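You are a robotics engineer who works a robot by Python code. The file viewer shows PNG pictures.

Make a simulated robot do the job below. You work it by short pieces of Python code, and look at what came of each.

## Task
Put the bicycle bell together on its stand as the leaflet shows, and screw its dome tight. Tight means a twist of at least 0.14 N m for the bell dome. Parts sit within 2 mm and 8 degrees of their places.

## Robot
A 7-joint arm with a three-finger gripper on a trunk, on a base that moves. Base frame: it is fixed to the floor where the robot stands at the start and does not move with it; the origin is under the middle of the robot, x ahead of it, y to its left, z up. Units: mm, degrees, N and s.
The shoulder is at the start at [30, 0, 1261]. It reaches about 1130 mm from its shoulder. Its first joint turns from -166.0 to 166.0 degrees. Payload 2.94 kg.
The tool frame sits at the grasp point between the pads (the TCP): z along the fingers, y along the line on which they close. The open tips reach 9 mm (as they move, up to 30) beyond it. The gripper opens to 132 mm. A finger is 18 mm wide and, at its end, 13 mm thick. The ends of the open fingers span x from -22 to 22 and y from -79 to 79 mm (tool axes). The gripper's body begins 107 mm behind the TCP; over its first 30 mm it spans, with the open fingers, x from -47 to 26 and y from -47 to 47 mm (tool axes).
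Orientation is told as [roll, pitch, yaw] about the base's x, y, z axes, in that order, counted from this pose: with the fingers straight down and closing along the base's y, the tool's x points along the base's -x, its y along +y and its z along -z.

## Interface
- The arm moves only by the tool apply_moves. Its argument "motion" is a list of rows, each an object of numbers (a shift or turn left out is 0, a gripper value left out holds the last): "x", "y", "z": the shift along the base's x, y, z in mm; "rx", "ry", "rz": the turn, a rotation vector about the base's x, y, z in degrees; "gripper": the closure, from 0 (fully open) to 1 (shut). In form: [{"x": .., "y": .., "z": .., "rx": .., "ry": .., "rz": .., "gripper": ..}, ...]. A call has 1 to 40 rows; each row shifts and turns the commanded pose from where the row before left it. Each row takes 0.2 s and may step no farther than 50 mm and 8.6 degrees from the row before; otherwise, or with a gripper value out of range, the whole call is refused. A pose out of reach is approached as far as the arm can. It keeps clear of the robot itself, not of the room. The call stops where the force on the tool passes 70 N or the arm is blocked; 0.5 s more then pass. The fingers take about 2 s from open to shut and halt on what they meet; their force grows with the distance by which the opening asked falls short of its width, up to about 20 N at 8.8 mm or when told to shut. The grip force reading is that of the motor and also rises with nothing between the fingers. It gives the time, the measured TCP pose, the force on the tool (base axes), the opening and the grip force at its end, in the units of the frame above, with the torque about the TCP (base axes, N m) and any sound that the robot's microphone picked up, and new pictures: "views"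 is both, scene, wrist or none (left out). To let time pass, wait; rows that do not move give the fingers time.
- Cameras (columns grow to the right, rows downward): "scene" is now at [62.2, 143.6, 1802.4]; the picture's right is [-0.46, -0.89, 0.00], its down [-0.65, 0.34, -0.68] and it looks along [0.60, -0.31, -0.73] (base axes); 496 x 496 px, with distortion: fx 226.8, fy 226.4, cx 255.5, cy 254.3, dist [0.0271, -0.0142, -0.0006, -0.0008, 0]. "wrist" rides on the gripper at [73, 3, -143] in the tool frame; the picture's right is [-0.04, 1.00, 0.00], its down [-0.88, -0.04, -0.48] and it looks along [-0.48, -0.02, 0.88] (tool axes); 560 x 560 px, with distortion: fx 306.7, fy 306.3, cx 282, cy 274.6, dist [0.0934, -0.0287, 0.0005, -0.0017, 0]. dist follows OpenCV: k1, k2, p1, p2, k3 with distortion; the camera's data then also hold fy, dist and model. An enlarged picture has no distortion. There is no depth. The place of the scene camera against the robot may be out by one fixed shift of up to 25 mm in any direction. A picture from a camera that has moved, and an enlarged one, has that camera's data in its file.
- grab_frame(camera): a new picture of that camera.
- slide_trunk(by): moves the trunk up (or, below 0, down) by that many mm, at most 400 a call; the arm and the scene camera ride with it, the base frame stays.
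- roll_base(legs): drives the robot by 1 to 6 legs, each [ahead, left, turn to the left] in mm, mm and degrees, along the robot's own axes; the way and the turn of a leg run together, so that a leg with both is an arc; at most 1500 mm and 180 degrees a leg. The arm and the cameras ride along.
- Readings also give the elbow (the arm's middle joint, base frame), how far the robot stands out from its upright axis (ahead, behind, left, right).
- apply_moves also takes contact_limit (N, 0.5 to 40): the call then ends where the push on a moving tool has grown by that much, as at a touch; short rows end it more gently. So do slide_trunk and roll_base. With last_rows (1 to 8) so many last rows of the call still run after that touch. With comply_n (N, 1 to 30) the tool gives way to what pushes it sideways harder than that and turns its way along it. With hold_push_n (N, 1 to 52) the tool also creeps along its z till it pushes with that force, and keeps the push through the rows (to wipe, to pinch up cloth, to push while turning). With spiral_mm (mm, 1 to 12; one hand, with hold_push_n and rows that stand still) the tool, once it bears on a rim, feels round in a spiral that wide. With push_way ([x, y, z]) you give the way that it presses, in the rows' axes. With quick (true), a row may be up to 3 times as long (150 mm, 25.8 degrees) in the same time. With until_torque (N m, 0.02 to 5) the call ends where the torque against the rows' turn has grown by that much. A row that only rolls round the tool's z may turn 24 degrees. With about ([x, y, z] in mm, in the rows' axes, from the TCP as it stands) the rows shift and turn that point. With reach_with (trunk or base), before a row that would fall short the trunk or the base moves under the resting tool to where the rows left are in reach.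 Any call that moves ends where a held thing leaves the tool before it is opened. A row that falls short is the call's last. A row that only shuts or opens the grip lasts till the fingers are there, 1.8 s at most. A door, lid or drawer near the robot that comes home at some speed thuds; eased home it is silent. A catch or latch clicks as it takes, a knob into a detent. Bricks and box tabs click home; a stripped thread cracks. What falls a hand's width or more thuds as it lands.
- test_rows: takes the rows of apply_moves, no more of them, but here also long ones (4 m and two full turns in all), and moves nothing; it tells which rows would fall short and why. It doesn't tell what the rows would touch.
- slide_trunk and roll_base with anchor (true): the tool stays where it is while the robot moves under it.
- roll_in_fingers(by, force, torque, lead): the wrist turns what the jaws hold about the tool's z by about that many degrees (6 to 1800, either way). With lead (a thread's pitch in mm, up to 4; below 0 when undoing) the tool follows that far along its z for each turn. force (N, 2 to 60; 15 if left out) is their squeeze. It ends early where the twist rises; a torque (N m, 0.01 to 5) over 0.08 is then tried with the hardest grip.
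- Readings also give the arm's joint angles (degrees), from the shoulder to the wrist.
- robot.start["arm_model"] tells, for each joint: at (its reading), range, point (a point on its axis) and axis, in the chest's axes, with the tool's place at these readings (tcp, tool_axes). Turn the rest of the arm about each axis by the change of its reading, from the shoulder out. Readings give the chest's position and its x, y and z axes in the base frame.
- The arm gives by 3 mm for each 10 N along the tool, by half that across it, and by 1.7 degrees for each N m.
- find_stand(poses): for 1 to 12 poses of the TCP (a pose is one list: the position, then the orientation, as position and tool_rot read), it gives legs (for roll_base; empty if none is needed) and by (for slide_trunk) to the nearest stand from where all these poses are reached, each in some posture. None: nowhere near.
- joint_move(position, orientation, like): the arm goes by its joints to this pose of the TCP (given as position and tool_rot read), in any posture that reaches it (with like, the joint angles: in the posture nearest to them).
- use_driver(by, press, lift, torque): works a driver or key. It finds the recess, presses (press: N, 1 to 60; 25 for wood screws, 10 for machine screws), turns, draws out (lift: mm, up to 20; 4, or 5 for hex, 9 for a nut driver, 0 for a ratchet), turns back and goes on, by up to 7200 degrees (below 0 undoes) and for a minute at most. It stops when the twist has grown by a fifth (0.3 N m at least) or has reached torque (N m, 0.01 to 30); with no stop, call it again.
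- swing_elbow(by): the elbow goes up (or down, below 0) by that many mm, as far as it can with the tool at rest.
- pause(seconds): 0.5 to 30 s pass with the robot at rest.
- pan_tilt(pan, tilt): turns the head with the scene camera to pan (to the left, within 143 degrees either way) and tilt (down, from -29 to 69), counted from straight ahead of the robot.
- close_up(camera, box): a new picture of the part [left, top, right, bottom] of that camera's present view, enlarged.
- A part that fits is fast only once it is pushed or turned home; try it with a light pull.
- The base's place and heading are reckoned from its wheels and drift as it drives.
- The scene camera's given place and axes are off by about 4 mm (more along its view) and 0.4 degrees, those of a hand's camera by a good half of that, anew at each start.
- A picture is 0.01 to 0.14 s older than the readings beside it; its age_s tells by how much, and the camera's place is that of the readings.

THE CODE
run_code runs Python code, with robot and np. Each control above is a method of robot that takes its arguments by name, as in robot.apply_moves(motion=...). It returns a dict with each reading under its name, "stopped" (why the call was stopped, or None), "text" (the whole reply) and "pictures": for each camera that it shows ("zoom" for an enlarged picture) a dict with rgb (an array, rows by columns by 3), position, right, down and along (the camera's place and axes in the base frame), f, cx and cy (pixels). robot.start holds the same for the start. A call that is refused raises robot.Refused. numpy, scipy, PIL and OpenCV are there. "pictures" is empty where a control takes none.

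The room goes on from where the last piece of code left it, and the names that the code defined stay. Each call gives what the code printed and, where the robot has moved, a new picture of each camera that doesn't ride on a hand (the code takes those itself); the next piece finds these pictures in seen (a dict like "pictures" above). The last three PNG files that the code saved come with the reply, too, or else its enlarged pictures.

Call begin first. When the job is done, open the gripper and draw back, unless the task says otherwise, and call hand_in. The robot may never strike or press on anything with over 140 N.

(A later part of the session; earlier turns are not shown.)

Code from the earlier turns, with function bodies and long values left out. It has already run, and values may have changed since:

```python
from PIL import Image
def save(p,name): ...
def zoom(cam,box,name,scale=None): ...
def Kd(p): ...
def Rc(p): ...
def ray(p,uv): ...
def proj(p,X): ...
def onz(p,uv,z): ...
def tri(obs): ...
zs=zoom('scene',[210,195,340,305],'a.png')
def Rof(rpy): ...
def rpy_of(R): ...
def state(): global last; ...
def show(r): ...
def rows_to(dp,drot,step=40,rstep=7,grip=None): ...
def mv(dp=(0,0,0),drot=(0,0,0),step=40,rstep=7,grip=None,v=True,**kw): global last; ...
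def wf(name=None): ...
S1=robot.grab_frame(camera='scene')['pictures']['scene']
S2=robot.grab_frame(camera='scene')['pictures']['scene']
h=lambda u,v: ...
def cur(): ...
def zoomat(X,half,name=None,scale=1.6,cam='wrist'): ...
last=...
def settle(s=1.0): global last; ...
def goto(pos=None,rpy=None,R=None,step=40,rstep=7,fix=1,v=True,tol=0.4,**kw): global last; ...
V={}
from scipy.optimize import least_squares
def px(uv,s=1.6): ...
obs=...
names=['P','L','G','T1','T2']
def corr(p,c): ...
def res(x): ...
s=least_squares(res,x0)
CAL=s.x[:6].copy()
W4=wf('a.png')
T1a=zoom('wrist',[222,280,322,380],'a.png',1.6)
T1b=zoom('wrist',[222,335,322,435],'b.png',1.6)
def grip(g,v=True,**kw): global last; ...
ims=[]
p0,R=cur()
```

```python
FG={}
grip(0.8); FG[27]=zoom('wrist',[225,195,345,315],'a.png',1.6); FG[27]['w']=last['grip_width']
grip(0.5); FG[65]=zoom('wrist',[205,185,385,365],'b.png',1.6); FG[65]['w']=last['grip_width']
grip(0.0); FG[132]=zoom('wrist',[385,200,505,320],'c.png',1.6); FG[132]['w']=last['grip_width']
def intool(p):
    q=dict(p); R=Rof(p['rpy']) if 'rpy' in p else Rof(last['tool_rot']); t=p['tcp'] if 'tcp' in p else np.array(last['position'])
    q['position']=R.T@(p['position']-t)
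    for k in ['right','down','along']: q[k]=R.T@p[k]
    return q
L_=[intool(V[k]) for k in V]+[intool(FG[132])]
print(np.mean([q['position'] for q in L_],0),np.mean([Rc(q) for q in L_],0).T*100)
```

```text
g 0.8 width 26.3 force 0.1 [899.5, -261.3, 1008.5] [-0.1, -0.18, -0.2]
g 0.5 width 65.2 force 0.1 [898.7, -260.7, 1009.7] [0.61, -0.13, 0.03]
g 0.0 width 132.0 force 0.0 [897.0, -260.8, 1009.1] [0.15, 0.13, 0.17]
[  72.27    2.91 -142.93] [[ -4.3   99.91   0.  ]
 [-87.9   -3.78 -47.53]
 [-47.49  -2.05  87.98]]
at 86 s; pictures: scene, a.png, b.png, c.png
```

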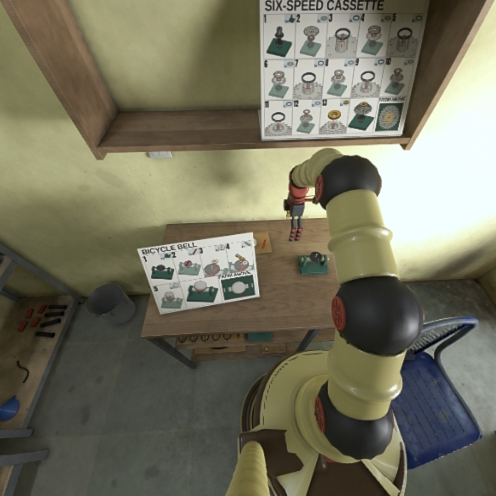

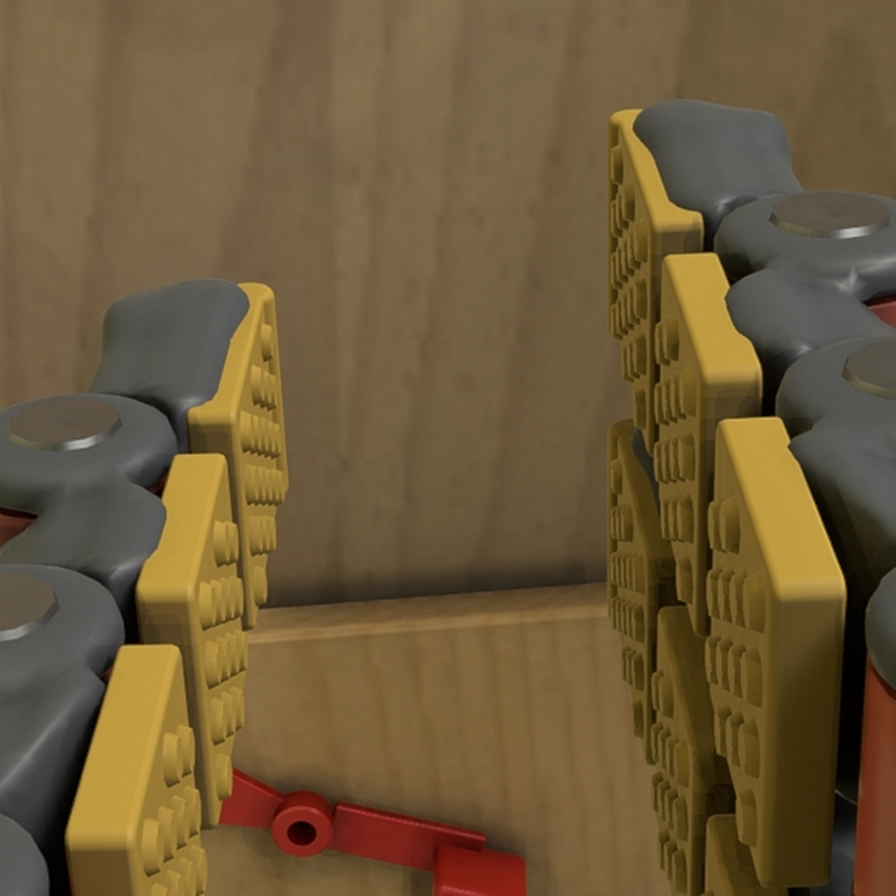

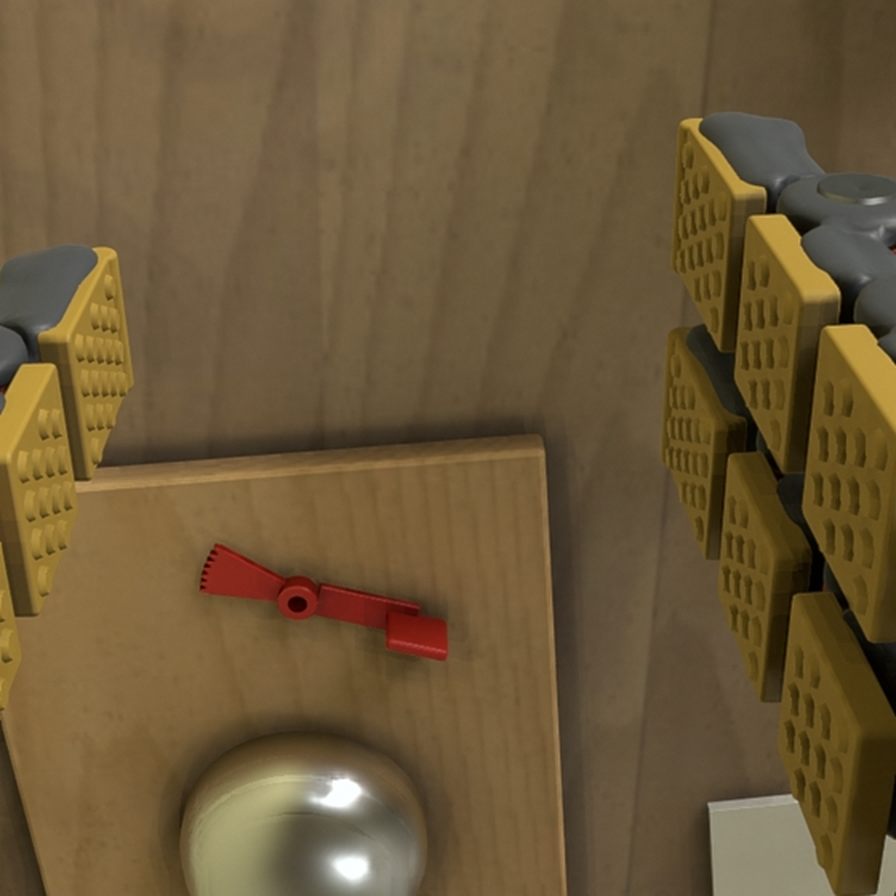

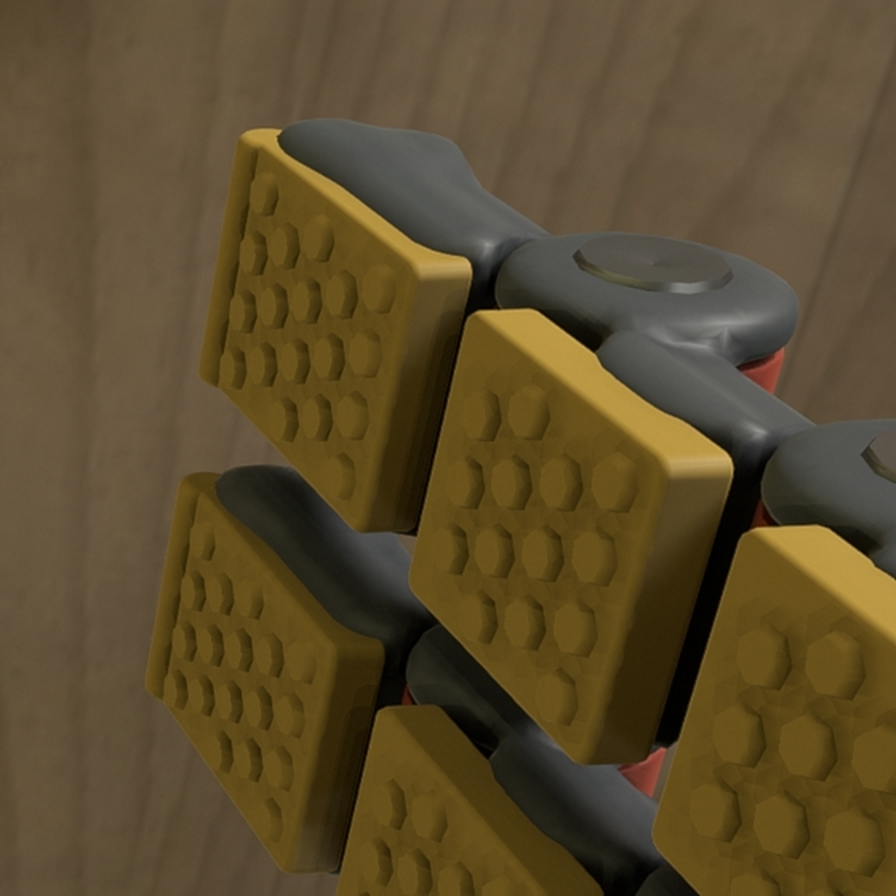

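```python
CAMT=np.mean([q['position'] for q in L_],0); U_,_,V_=np.linalg.svd(np.mean([Rc(q) for q in L_],0)); CAMR=U_@V_
def toolcam(p,c):
    q=dict(p); q['position']=CAMT; q['right'],q['down'],q['along']=CAMR.T
    return corr(q,c)
fo={132:[((241,130),22,1),((199,379),4,1),((181,474),-4,1),((146,690),-22,1)],
65:[((680,121),22,1),((673,268),4,1),((668,330),-4,1),((663,462),-22,1),((119,250),9,-1),((133,383),-9,-1)],
27:[((609,114),22,1),((610,334),4,1),((609,425),-4,1),((610,617),-22,1),((275,287),9,-1),((288,494),-9,-1)]}
for k in fo:
    q=toolcam(FG[k],CAL)
    for uv,x,sg in fo[k]:
        o,v=ray(q,px(uv)); print(k,x,'on y',o+v*(sg*FG[k]['w']/2-o[1])/v[1],'on x',o+v*(x-o[0])/v[0])
def res2(x):
    c=x[:6];o=[]
    for i,k in enumerate(fo):
        q=toolcam(FG[k],c)
        for uv,xx,sg in fo[k]:
            o+=list((proj(q,[xx,sg*(FG[k]['w']/2+x[9+i]),x[6+i]])-px(uv))*180/q['f']/0.3)
    o+=list(c[:3]/2.5)+list(c[3:]/0.25)+list(x[9:]/0.4)+[(x[6]-9)/0.4]
    return np.array(o)
s2=least_squares(res2,np.r_[CAL,9,25,28,0,0,0]); print(s2.x); print(res2(s2.x)*.3); print(np.sqrt(np.diag(np.linalg.inv(s2.jac.T@s2.jac))))
```

```text
132 22 on y [23.45 66.    7.49] on x [22.   67.78 11.7 ]
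132 4 on y [ 5.03 66.    7.66] on x [ 4.   66.94  9.87]
132 -4 on y [-2.73 66.    8.07] on x [-4.   67.04 10.53]
132 -22 on y [-21.21  66.     8.  ] on x [-22.    66.52   9.23]
65 22 on y [23.68 32.6  26.38] on x [22.   33.59 31.92]
65 4 on y [ 5.94 32.6  26.31] on x [ 4.   33.45 31.06]
65 -4 on y [-2.69 32.6  27.67] on x [-4.   33.11 30.54]
65 -22 on y [-20.58  32.6   26.75] on x [-22.    33.05  29.26]
65 9 on y [ 11.12 -32.6   26.02] on x [  9.   -33.74  31.62]
65 -9 on y [ -5.16 -32.6   23.71] on x [ -9.   -34.25  31.68]
27 22 on y [23.49 13.15 28.15] on x [22.   13.47 33.08]
27 4 on y [ 5.23 13.15 28.7 ] on x [ 4.   13.34 31.73]
27 -4 on y [-3.71 13.15 30.77] on x [-4.   13.19 31.4 ]
27 -22 on y [-22.23  13.15  31.24] on x [-22.    13.12  30.83]
27 9 on y [ 11.73 -13.15  25.15] on x [  9.   -13.8   32.38]
27 -9 on y [ -4.67 -13.15  21.94] on x [ -9.   -13.97  30.9 ]
[-1.29 -1.38  0.34  0.04 -0.02 -0.23  8.98 28.82 29.45 -0.06  0.21  0.09]
[-0.05  0.08 -0.   -0.22  0.07  0.24  0.02 -0.12 -0.01 -0.1  -0.11  0.07  0.09  0.03 -0.13 -0.22 -0.22 -0.1   0.22  0.35  0.01 -0.03 -0.04  0.    0.05  0.04
  0.    0.12 -0.05  0.01  0.14 -0.15 -0.15 -0.17  0.04  0.05 -0.02 -0.28 -0.05  0.16  0.07 -0.02]
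[0.75 0.74 0.75 0.23 0.22 0.15 0.4  0.71 0.73 0.28 0.18 0.13]
at 86 s; pictures: none, as the robot has not moved
```

```python
def res3(x):
    c=x[:6];o=list(res2(np.r_[c,x[6:12]]))
    P=x[12:27].reshape(-1,3); D=x[27:].reshape(-1,6)
    for j,k in enumerate(obs):
        q=corr(V[k],c+D[j])
        for i,n in enumerate(names):
            o+=list((proj(q,P[i])-px(obs[k][n]))*200/q['f']/0.08)
        o+=list(D[j,:3]/0.5)+list(D[j,3:]/0.08)
    return np.array(o)
s3=least_squares(res3,np.r_[s2.x,s.x[6:],np.zeros(36)]); print(s3.x[:12]); print(s3.x[12:27].reshape(-1,3)); print(s3.x[27:].reshape(-1,6))
CAL=s3.x[:6].copy(); PT=dict(zip(names,s3.x[12:27].reshape(-1,3)))
S3=robot.grab_frame(camera='scene')['pictures']['scene']
zs3=zoom('scene',[130,215,290,375],'a.png',2)
print('foot',onz(corr(W4,CAL),(348,345),857),'rib',onz(corr(W4,CAL),(358,393),857))
```

```text
[-1.15 -0.47  0.37  0.39 -0.08 -0.19  9.06 29.35 30.02 -0.07  0.29  0.12]
[[ 777.75 -362.3   953.22]
 [ 759.98 -369.7   936.84]
 [ 784.63 -375.09  939.77]
 [ 743.24 -374.05  926.6 ]
 [ 743.69 -359.15  926.65]]
[[-0.43 -0.29 -0.03  0.01 -0.03 -0.05]
 [-0.75  0.06  0.15  0.02 -0.06 -0.04]
 [ 0.21  0.25 -0.06 -0.01  0.02 -0.01]
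 [-0.29 -0.58 -0.15  0.06 -0.04  0.06]
 [-0.03  0.29 -0.34 -0.04 -0.02  0.01]
 [ 0.08 -0.    0.41  0.02  0.01  0.03]]
foot [827.36 -75.93 857.  ] rib [809.66   6.55 857.  ]
at 86 s; pictures: a.png
```

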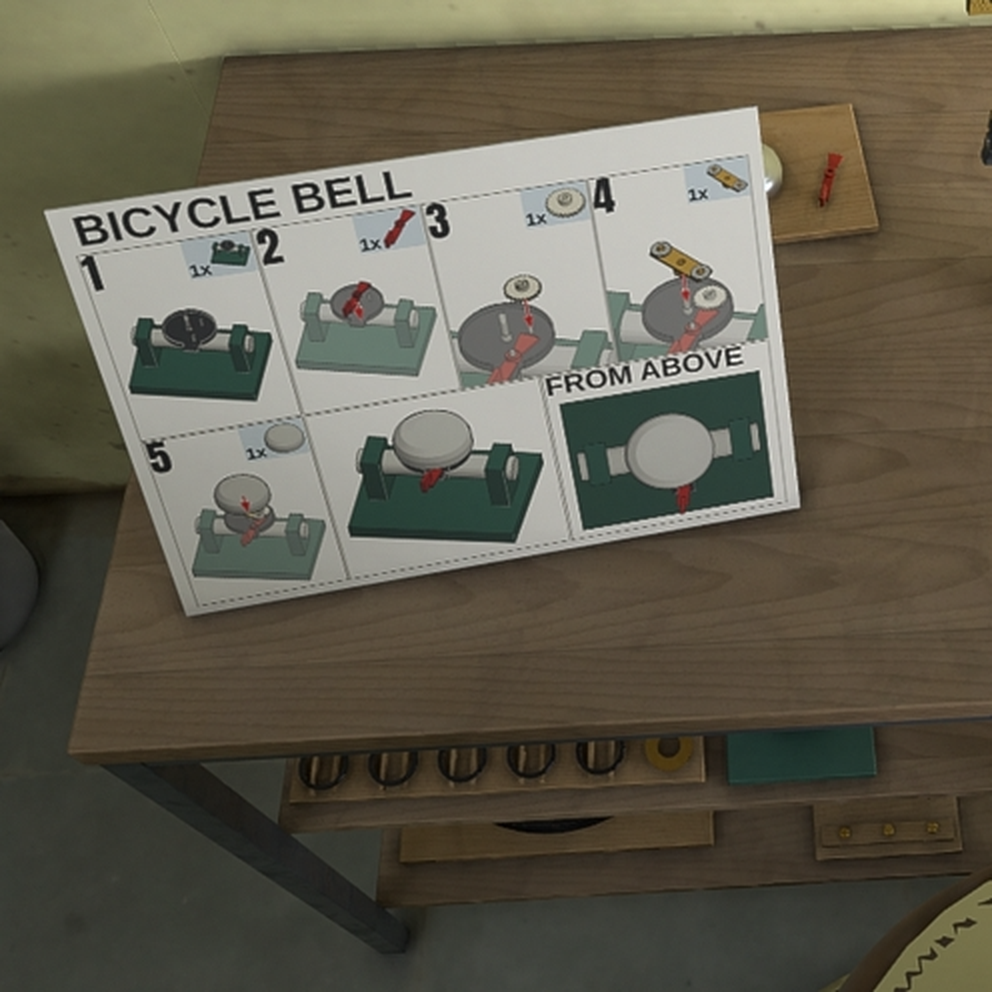

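```python
for n,a,b,c in [('leaf TR',(444,461),(451,507),(757,107)),('leaf TL',(240,543),(273,587),(45,210)),('leaf BR',(484,575),(487,606),(800,506)),('leaf BL',(310,668),(332,695),(188,615))]:
    print(n,tri([(S1,h(*a)),(S2,h(*b)),(zs3,px(c,2))]))
print('tray near corner scene',tri([(zs,(108,249)),(zs3,px((878,230),2))]), 'wrist',onz(corr(W4,CAL),(315,274),868))
def cz(X,half,name=None,scale=1.6): return corr(zoomat(X,half,name,scale),CAL)
T1a=corr(T1a,CAL);T1b=corr(T1b,CAL)
for n,p,uv in [('hub',T1a,(383,231)),('pad',T1a,(596,318)),('dome',T1a,(394,660)),('gear',T1b,(142,657)),('striker',T1b,(678,574))]:
    print(n,onz(p,px(uv),878))
```

```text
leaf TR (array([ 787.8 ,  -72.08, 1159.18]), [1.22, 2.53, 1.32])
leaf TL (array([ 744.19,  333.78, 1162.04]), [1.37, 2.39, 1.04])
leaf BR (array([639.97, -86.42, 913.97]), [2.11, 3.42, 1.78])
leaf BL (array([599.5 , 318.96, 909.61]), [0.9, 1.52, 1.29])
tray near corner scene (array([ 857.69, -167.25,  921.01]), [0.99, 0.99]) wrist [ 869.71 -181.93  868.  ]
hub [ 923.5  -151.24  878.  ]
pad [ 898.62 -137.8   878.  ]
dome [926.4  -84.44 878.  ]
gear [968.66   5.74 878.  ]
striker [890.63  -9.28 878.  ]
at 86 s; pictures: none, as the robot has not moved
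```

```python
LV={}
XL=[915,-147,872]
goto([915,-160,950],[0,0,90],fix=0); LV['a']=cz(XL,58,'a.png')
goto([905,-150,950],[0,0,0],fix=0); LV['b']=cz(XL,58,'b.png')
goto([915,-185,935],[25,0,90],fix=0); LV['c']=cz(XL,58,'c.png')
print(last['elbow'])
```

```text
{'stopped': None, 't': 88.2, 'position': [916.3, -162.4, 947.4], 'tool_rot': [-0.2, 0.4, 90.0], 'wrist_force': [0.0, -0.2, 0.4], 'ft_torque': [-0.01, -0.01, -0.03], 'grip_width': 132.0, 'finger_force': 0.1}
{'stopped': None, 't': 92.3, 'position': [903.9, -146.2, 952.2], 'tool_rot': [-0.1, 0.0, 0.2], 'wrist_force': [0.0, -0.3, 0.1], 'ft_torque': [-0.04, -0.01, 0.01], 'grip_width': 132.0, 'finger_force': 0.1}
{'stopped': None, 't': 97.2, 'position': [914.5, -187.3, 934.4], 'tool_rot': [25.2, 0.3, 90.0], 'wrist_force': [0.0, -0.1, -0.2], 'ft_torque': [0.0, -0.01, 0.0], 'grip_width': 132.0, 'finger_force': 0.1}
[635.3, -201.2, 1340.7]
at 97 s; pictures: scene, a.png, b.png, c.png
```

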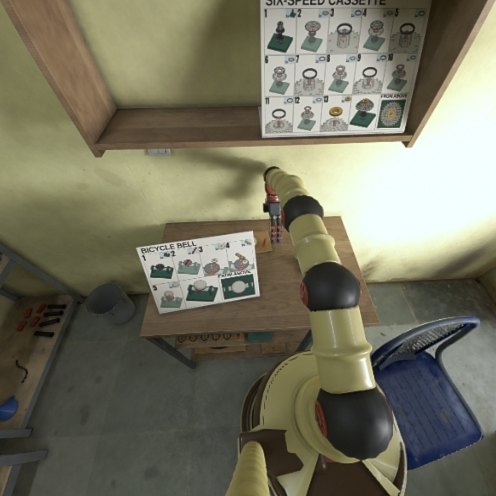

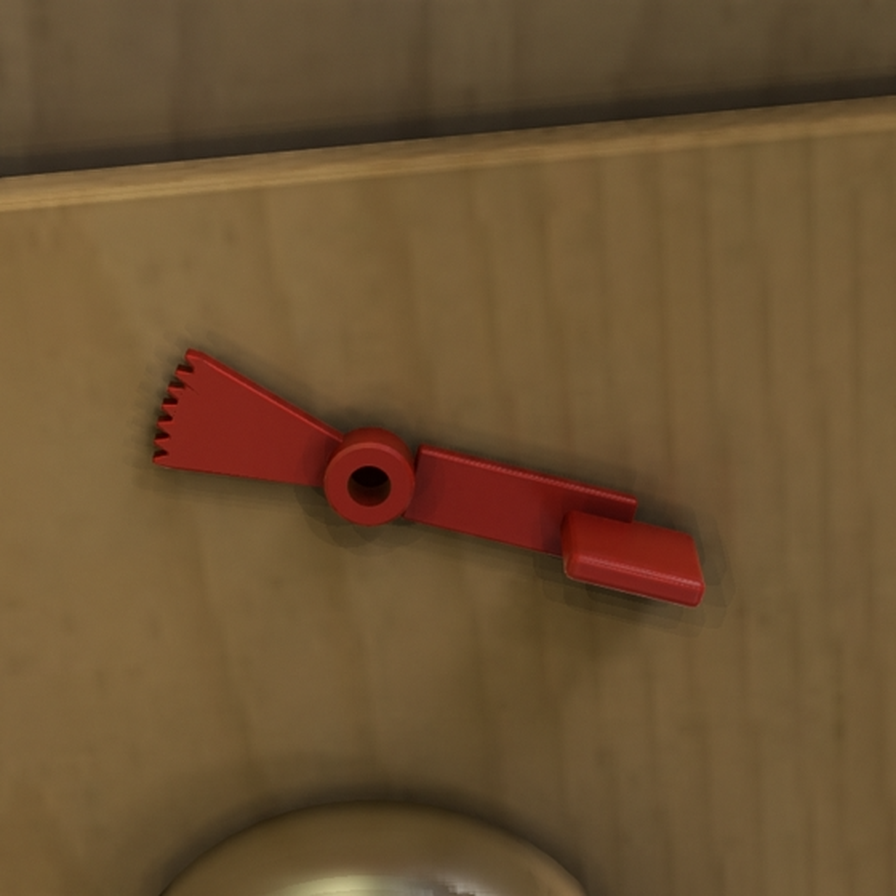

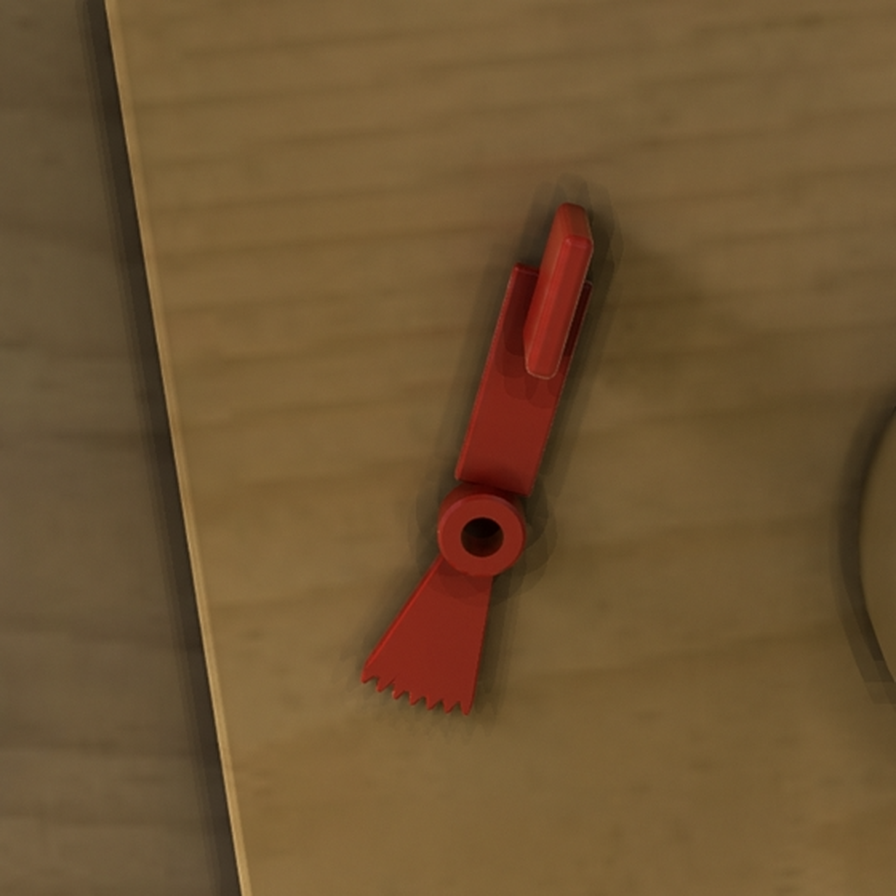

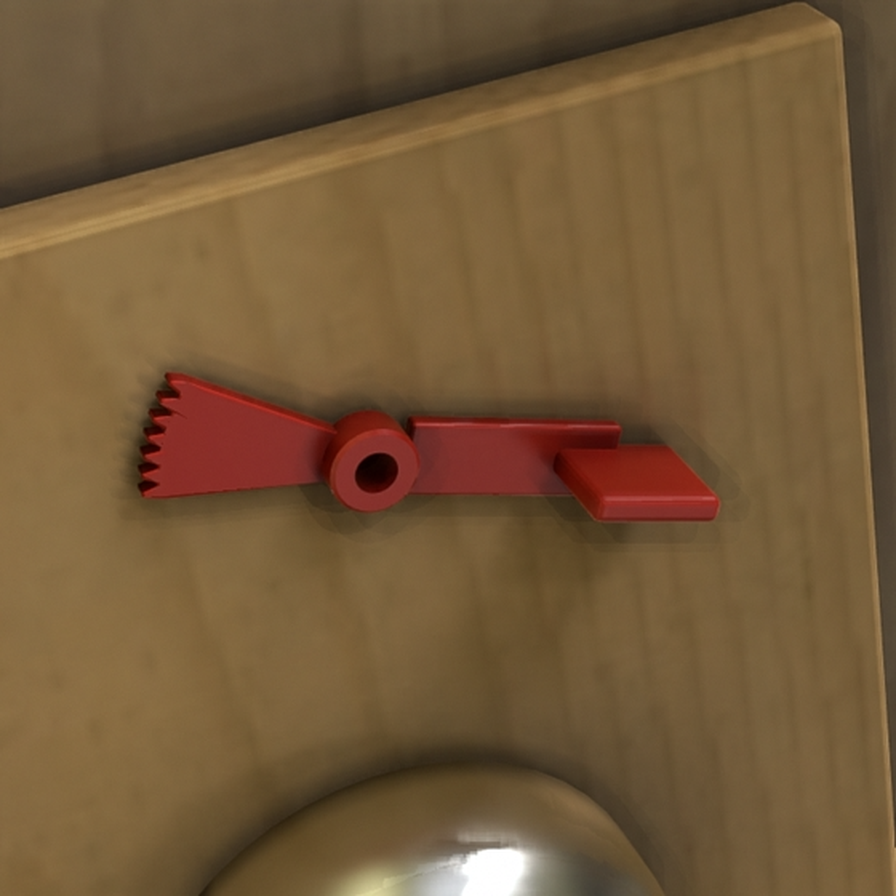

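```python
goto([900,-170,960],[0,0,0],fix=0)
LV['t']=T1a
lo=dict(hub=dict(a=(369,486),b=(482,537),c=(376,472),t=(383,231)),
pout=dict(a=(700,596),b=(577,239),c=(717,510),t=(651,324)),
pin=dict(a=(567,569),b=(541,375),c=(597,510),t=(543,308)),
s1=dict(a=(188,352),b=(363,679),c=(166,376),t=(234,127)),
s2=dict(a=(154,461),b=(468,714),c=(141,494),t=(208,206)),
ae=dict(a=(636,503),b=(515,268),c=(619,429),t=(603,237)))
def multi(VV,oo,sp=0.5,sr=0.08,sig=0.1):
    ns=list(oo); ks=sorted({k for n in ns for k in oo[n]})
    X0=np.concatenate([tri([(VV[k],px(oo[n][k])) for k in oo[n]])[0] for n in ns])
    def f(x):
        P=x[:3*len(ns)].reshape(-1,3);D=x[3*len(ns):].reshape(-1,6);o=[]
        for j,k in enumerate(ks):
            q=corr(VV[k],D[j])
            for i,n in enumerate(ns):
                if k in oo[n]: o+=list((proj(q,P[i])-px(oo[n][k]))*np.linalg.norm(P[i]-q['position'])/q['f']/sig)
            o+=list(D[j,:3]/sp)+list(D[j,3:]/sr)
        return np.array(o)
    s=least_squares(f,np.r_[X0,np.zeros(6*len(ks))])
    P=dict(zip(ns,s.x[:3*len(ns)].reshape(-1,3))); D=dict(zip(ks,s.x[3*len(ns):].reshape(-1,6)))
    for n in P: print(n,P[n])
    print('rms',np.sqrt(np.mean(s.fun**2)),{k:D[k][:3] for k in D})
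    return P,{k:corr(VV[k],D[k]) for k in ks}
LP,LVc=multi(LV,lo)
ax=(LP['s1']+LP['s2'])/2-(LP['pout']+LP['pin'])/2; LANG=np.degrees(np.arctan2(ax[1],ax[0])); print('lever ang',LANG)
u=np.array([np.cos(np.radians(LANG)),np.sin(np.radians(LANG)),0]);w=np.cross([0,0,1],u)
for n in LP: d=LP[n]-LP['hub']; print(n,d@u,d@w,d[2])
b=LVc['b']; zt=LP['hub'][2]
print('hub dia',np.linalg.norm(onz(b,px((438,535)),zt)-onz(b,px((525,535)),zt)),'hole',np.linalg.norm(onz(b,px((460,537)),zt)-onz(b,px((504,537)),zt)))
print('paddle thick',np.linalg.norm(onz(b,px((545,305)),LP['pin'][2])-onz(b,px((574,313)),LP['pin'][2])))
d=PT['G']-PT['L']; print('L->G',d,np.degrees(np.arctan2(d[1],d[0])),np.linalg.norm(d[:2]), 'G-P',np.linalg.norm((PT['G']-PT['P'])[:2]))
```

```text
{'stopped': None, 't': 101.5, 'position': [900.6, -170.2, 961.7], 'tool_rot': [-0.2, -0.1, -0.1], 'wrist_force': [0.3, 0.2, 0.8], 'ft_torque': [0.02, 0.03, 0.01], 'grip_width': 132.0, 'finger_force': 0.1}
hub [ 923.83 -145.77  869.61]
pout [ 891.44 -136.06  877.15]
pin [ 904.4  -139.63  877.53]
s1 [ 941.32 -158.97  865.58]
s2 [ 945.56 -147.89  866.19]
ae [ 897.03 -141.63  866.27]
rms 0.8544755155985212 {'a': array([ 0.66, -0.7 , -0.31]), 'b': array([-0.39,  0.14,  0.24]), 'c': array([-0.62,  1.43,  0.28]), 't': array([ 0.31, -0.16, -0.21])}
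lever ang -18.898836338196276
hub 0.0 0.0 0.0
pout -33.79210514889328 -1.297211722574848 7.5412345705246935
pin -20.37617388257932 -0.4756543795531442 7.916277843613443
s1 20.824547829894072 -6.815105872360705 -4.032333611345962
s2 21.245895065371226 5.042239770232755 -3.4221198648307336
ae -26.700560774766085 -4.76050514538734 -3.3392988375629784
hub dia 8.85916176855657 hole 4.482388763037686
paddle thick 2.841779747588122
L->G [24.65 -5.39  2.94] -12.322871919530403 25.23334983764056 G-P 14.51645676454848
at 101 s; pictures: scene
```

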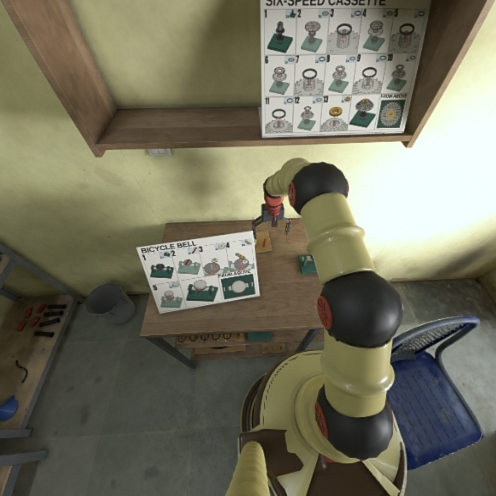

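```python
goto([800,-300,1020],[0,0,0],fix=0,v=False)
goto([580,-250,1170],[0,0,0],fix=0,v=False)
goto([580,10,1150],[0,-20,0],fix=0)
WL=wf('a.png')
```

```text
{'stopped': None, 't': 111.6, 'position': [583.2, 9.8, 1151.2], 'tool_rot': [-0.1, -19.9, 0.3], 'wrist_force': [0.6, -0.5, 1.1], 'ft_torque': [-0.01, -0.03, 0.03], 'grip_width': 132.0, 'finger_force': 0.1}
at 112 s; pictures: scene, a.png
```

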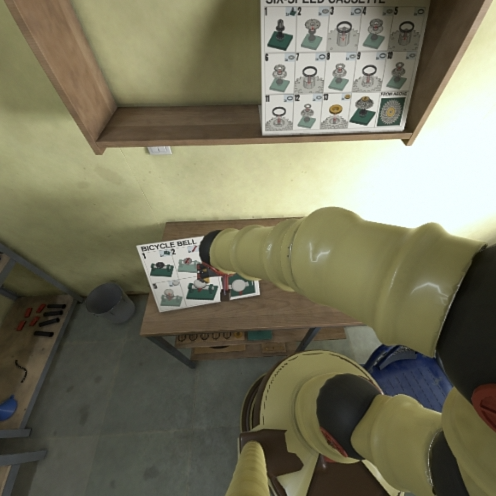

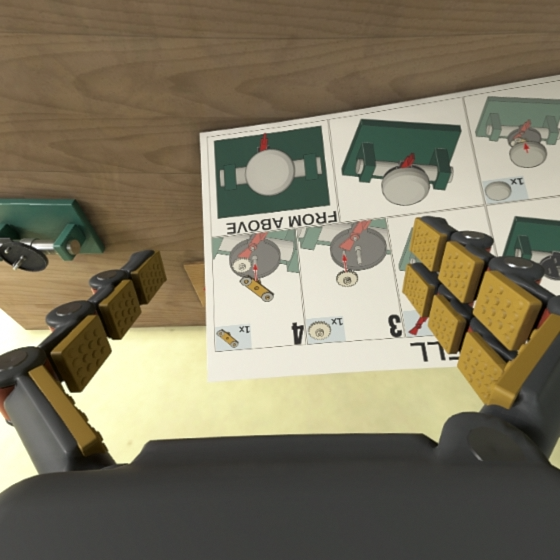

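```python
WLc=corr(WL,CAL)
# sheet plane from the frame lines: fit a rectangle
cor=[(200,132),(207,380)]
zA=corr(zoom('wrist',[205,110,335,240],'t.png'),CAL)
zB=corr(zoom('wrist',[205,222,305,322],'t.png'),CAL)
zC=corr(zoom('wrist',[300,205,400,305],'t.png'),CAL)
zD=corr(zoom('wrist',[475,90,560,175],'t.png'),CAL)
Image.fromarray(zA['rgb']).resize((896,896),Image.LANCZOS).save('a.png')
Image.fromarray(zB['rgb'][::-1,::-1]).resize((896,896),Image.LANCZOS).save('b.png')
Image.fromarray(np.hstack([zC['rgb'][::-1,::-1],zD['rgb'][::-1,::-1]])).resize((1456,728),Image.LANCZOS).save('c.png')
```

```text
at 112 s; pictures: a.png, b.png, c.png
```

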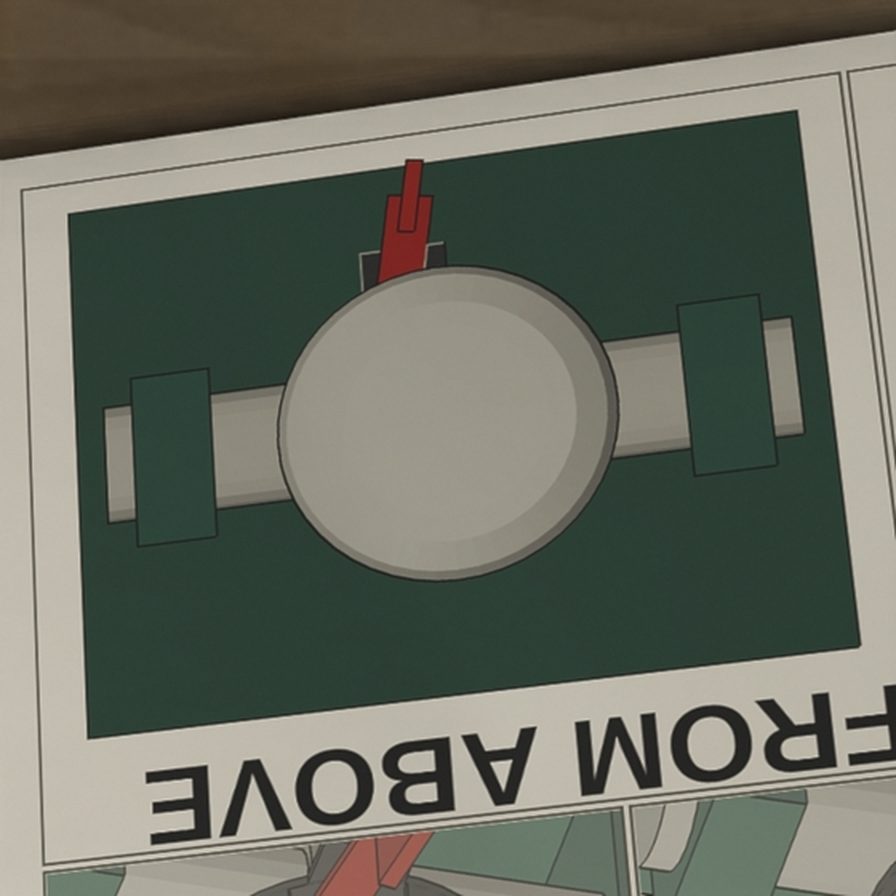

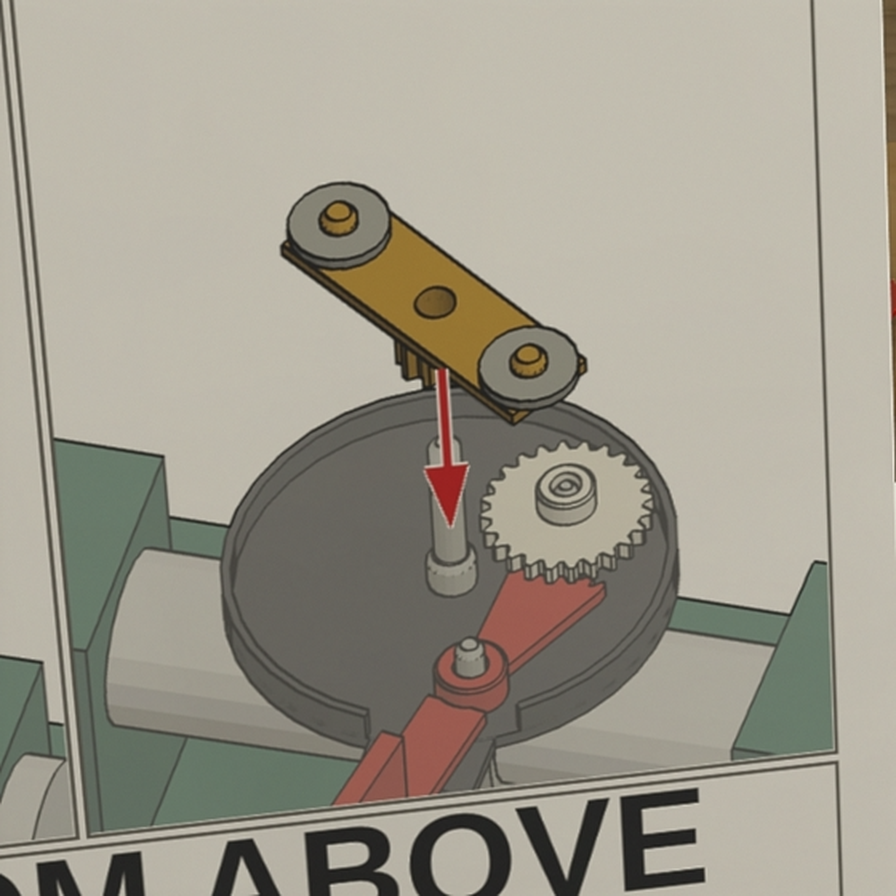

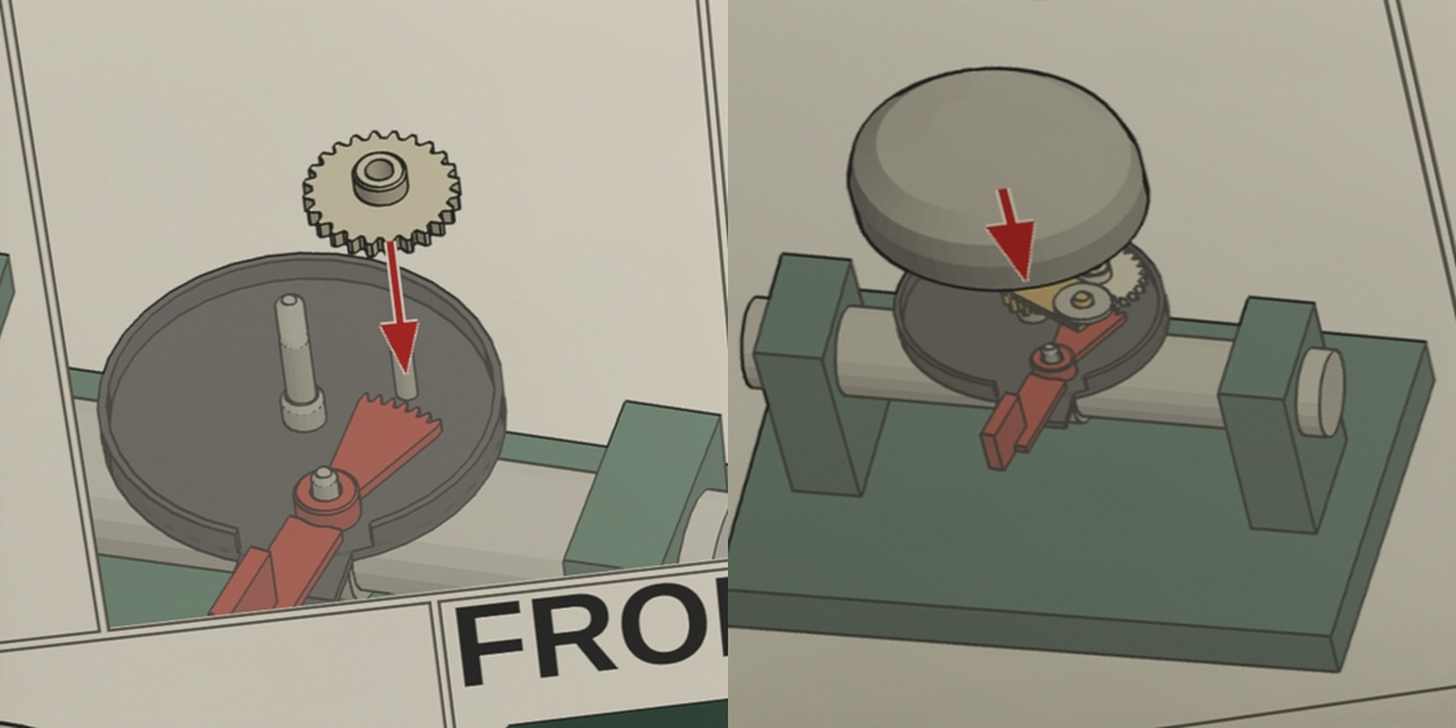

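```python
q=np.array([(69,214),(797,111),(860,646),(88,739)],float)
rays=[ray(zA,px(c))[1] for c in q]
# parallelogram depths
A=np.array([rays[1],-rays[2],rays[3]]).T; k=np.linalg.solve(A,rays[0]); Pq=[rays[0],k[0]*rays[1],k[1]*rays[2],k[2]*rays[3]]
e1=Pq[1]-Pq[0];e2=Pq[3]-Pq[0]; print('aspect',np.linalg.norm(e1)/np.linalg.norm(e2),'angle',np.degrees(np.arccos(e1@e2/np.linalg.norm(e1)/np.linalg.norm(e2))))
n=np.cross(e1,e2);n/=np.linalg.norm(n);e1u=e1/np.linalg.norm(e1);e2u=np.cross(n,e1u)
def sheet(p,uv):
    v=ray(p,uv)[1]; X=v*(Pq[0]@n)/(v@n)-Pq[0]; return np.array([X@e1u,X@e2u])/np.linalg.norm(e1)*120
S=lambda uv:sheet(zA,px(uv))
for nm,a,b in [('paddle',(414,160),(406,231)),('left edge',(388,197),(378,283)),('right edge',(433,196),(424,268)),('bar',(104,408),(792,317))]:
    d=S(b)-S(a); print(nm,S(a),S(b),np.degrees(np.arctan2(d[0],d[1])))
print('dome',S((278,440)),S((618,405)),S((455,266)),S((440,581)))
# panel 4 (rotated 180 in the file)
S4=lambda uv:sheet(zB,px((895-uv[0],895-uv[1])))
pts={'Ltip':(469,644),'Gtip':(566,485),'Ptip':(443,440),'w1':(339,211),'w2':(528,355),'hole':(435,302),'barA':(150,550),'barB':(770,645),'rimL':(221,575),'rimR':(678,545),'rimT':(450,386)}
for k_,v_ in pts.items(): print(k_,S4(v_))
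```

```text
aspect 1.2977013927242795 angle 90.35710257541119
paddle [57.79 -0.95] [55.56 11.75] -9.99116653230204
left edge [53.07  5.13] [50.36 20.4 ] -10.064703999370966
right edge [60.4  6.1] [57.98 18.84] -10.750464224541473
bar [ 4.39 36.05] [115.26  36.21] 89.9203720808039
dome [32.43 45.73] [86.75 47.39] [63.   19.25] [56.48 73.35]
Ltip [ 34.86 131.79]
Gtip [ 22.32 149.54]
Ptip [ 36.31 156.36]
w1 [ 46.34 183.84]
w2 [ 25.85 165.24]
hole [ 36.16 172.43]
barA [ 70.95 147.11]
barB [ -0.97 127.59]
rimL [ 63.08 143.27]
rimR [  9.49 140.95]
rimT [ 35.08 162.57]
at 112 s; pictures: none, as the robot has not moved
```

```python
goto([580,-250,1170],[0,0,0],fix=0,v=False)
goto([800,-280,1020],[0,0,45],fix=0,v=False)
goto([925,-170,975],[0,0,90],fix=0,v=False)
goto([930,-30,965],[0,0,90],fix=0); print(last['elbow'],last['joint angles'])
GV={};SV={}
XG=[970,12,872];XS=[890,-4,875]
wf('a.png')
GV['a']=cz(XG,46,'b.png'); SV['a']=cz(XS,46,'c.png')
```

```text
{'stopped': None, 't': 124.1, 'position': [928.6, -30.3, 963.2], 'tool_rot': [0.0, 0.0, 90.0], 'wrist_force': [-1.2, -0.6, -0.5], 'ft_torque': [0.0, 0.02, 0.01], 'grip_width': 132.0, 'finger_force': 0.1}
[573.4, -121.4, 1451.3] [-14.6, 45.2, 26.4, 55.0, 0.0, 53.0, -75.6]
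at 124 s; pictures: scene, a.png, b.png, c.png
```

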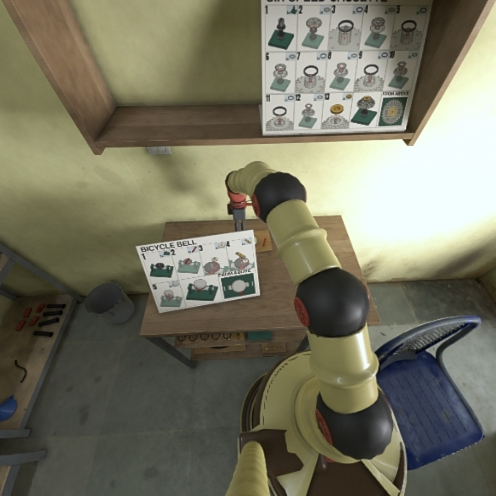

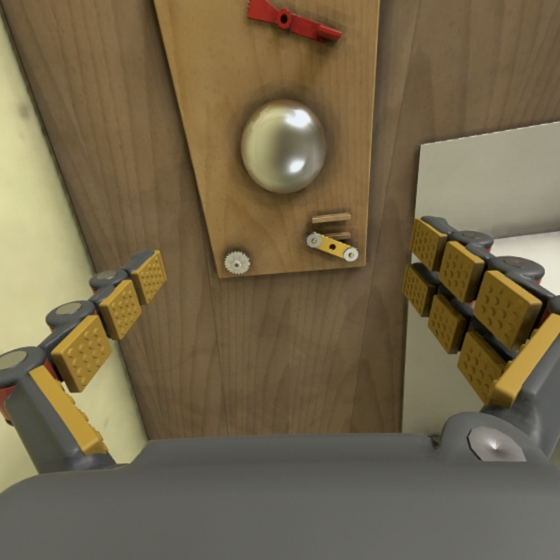

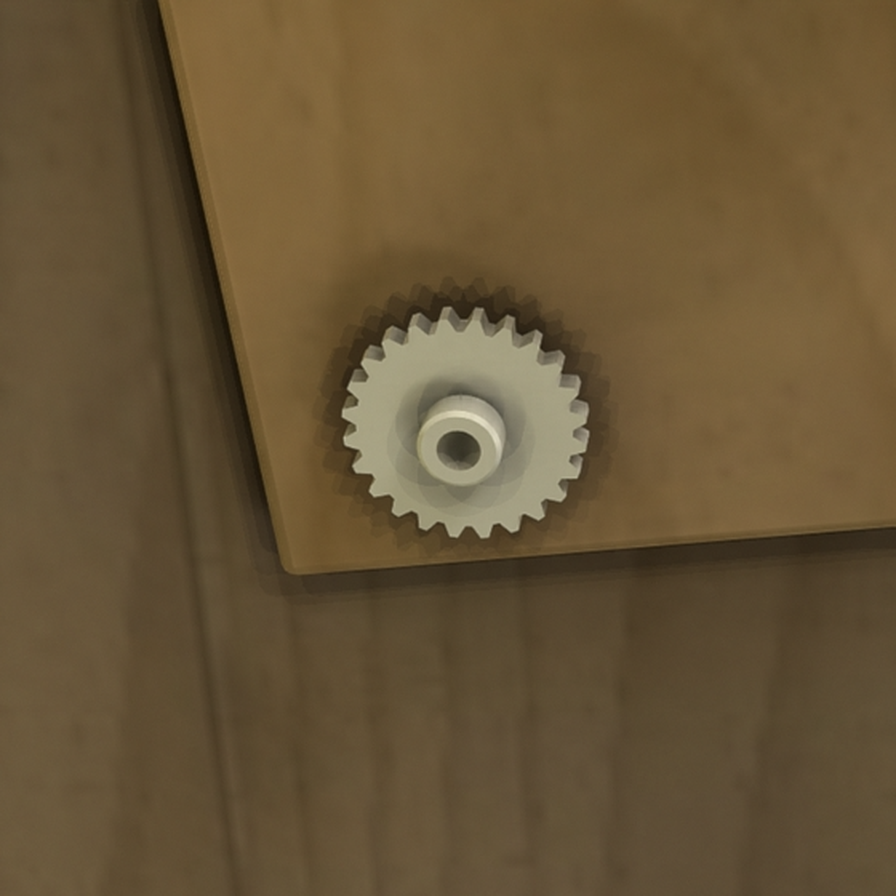

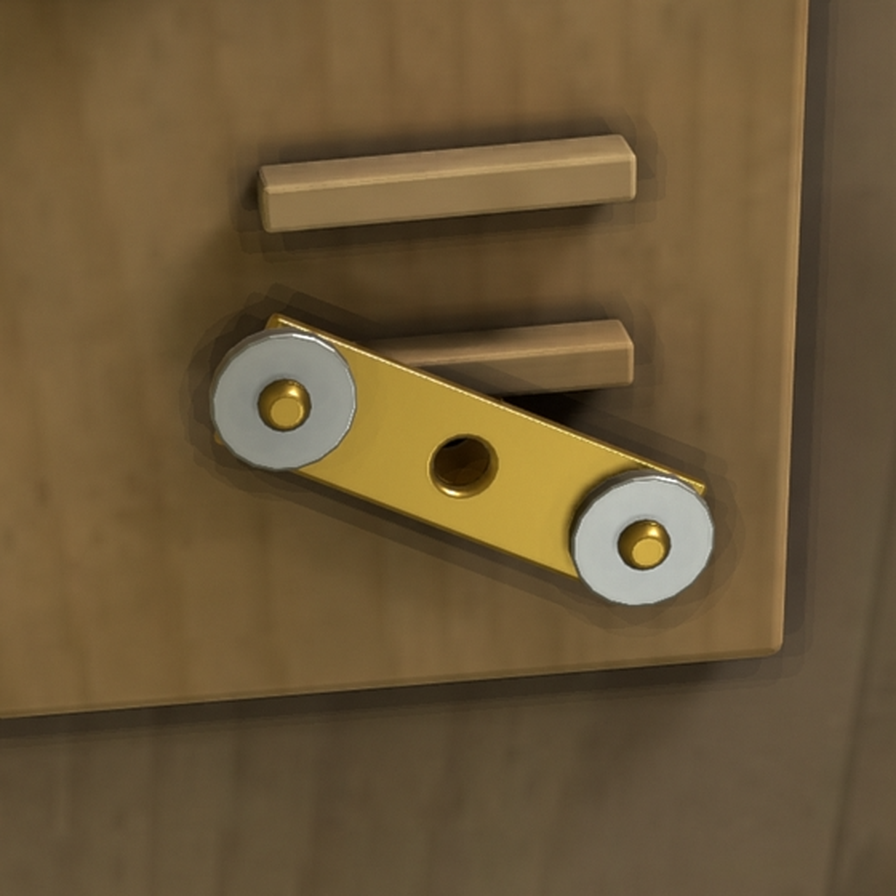

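```python
goto([935,-10,955],[0,0,160],fix=0); print(last['elbow'],last['joint angles'])
GV['b']=cz(XG,46,'a.png'); SV['b']=cz(XS,46,'b.png')
DV={}; XD=[927,-82,875]
DV['a']=cz(XD,70,'c.png')
```

```text
{'stopped': None, 't': 127.8, 'position': [934.6, -8.2, 956.6], 'tool_rot': [0.2, -0.3, 160.2], 'wrist_force': [0.4, 0.6, -0.1], 'ft_torque': [0.03, 0.01, 0.01], 'grip_width': 132.0, 'finger_force': 0.1}
[579.5, -109.1, 1437.2] [-16.0, 48.2, 24.7, 52.5, 0.0, 54.5, -144.2]
at 128 s; pictures: scene, a.png, b.png, c.png
```

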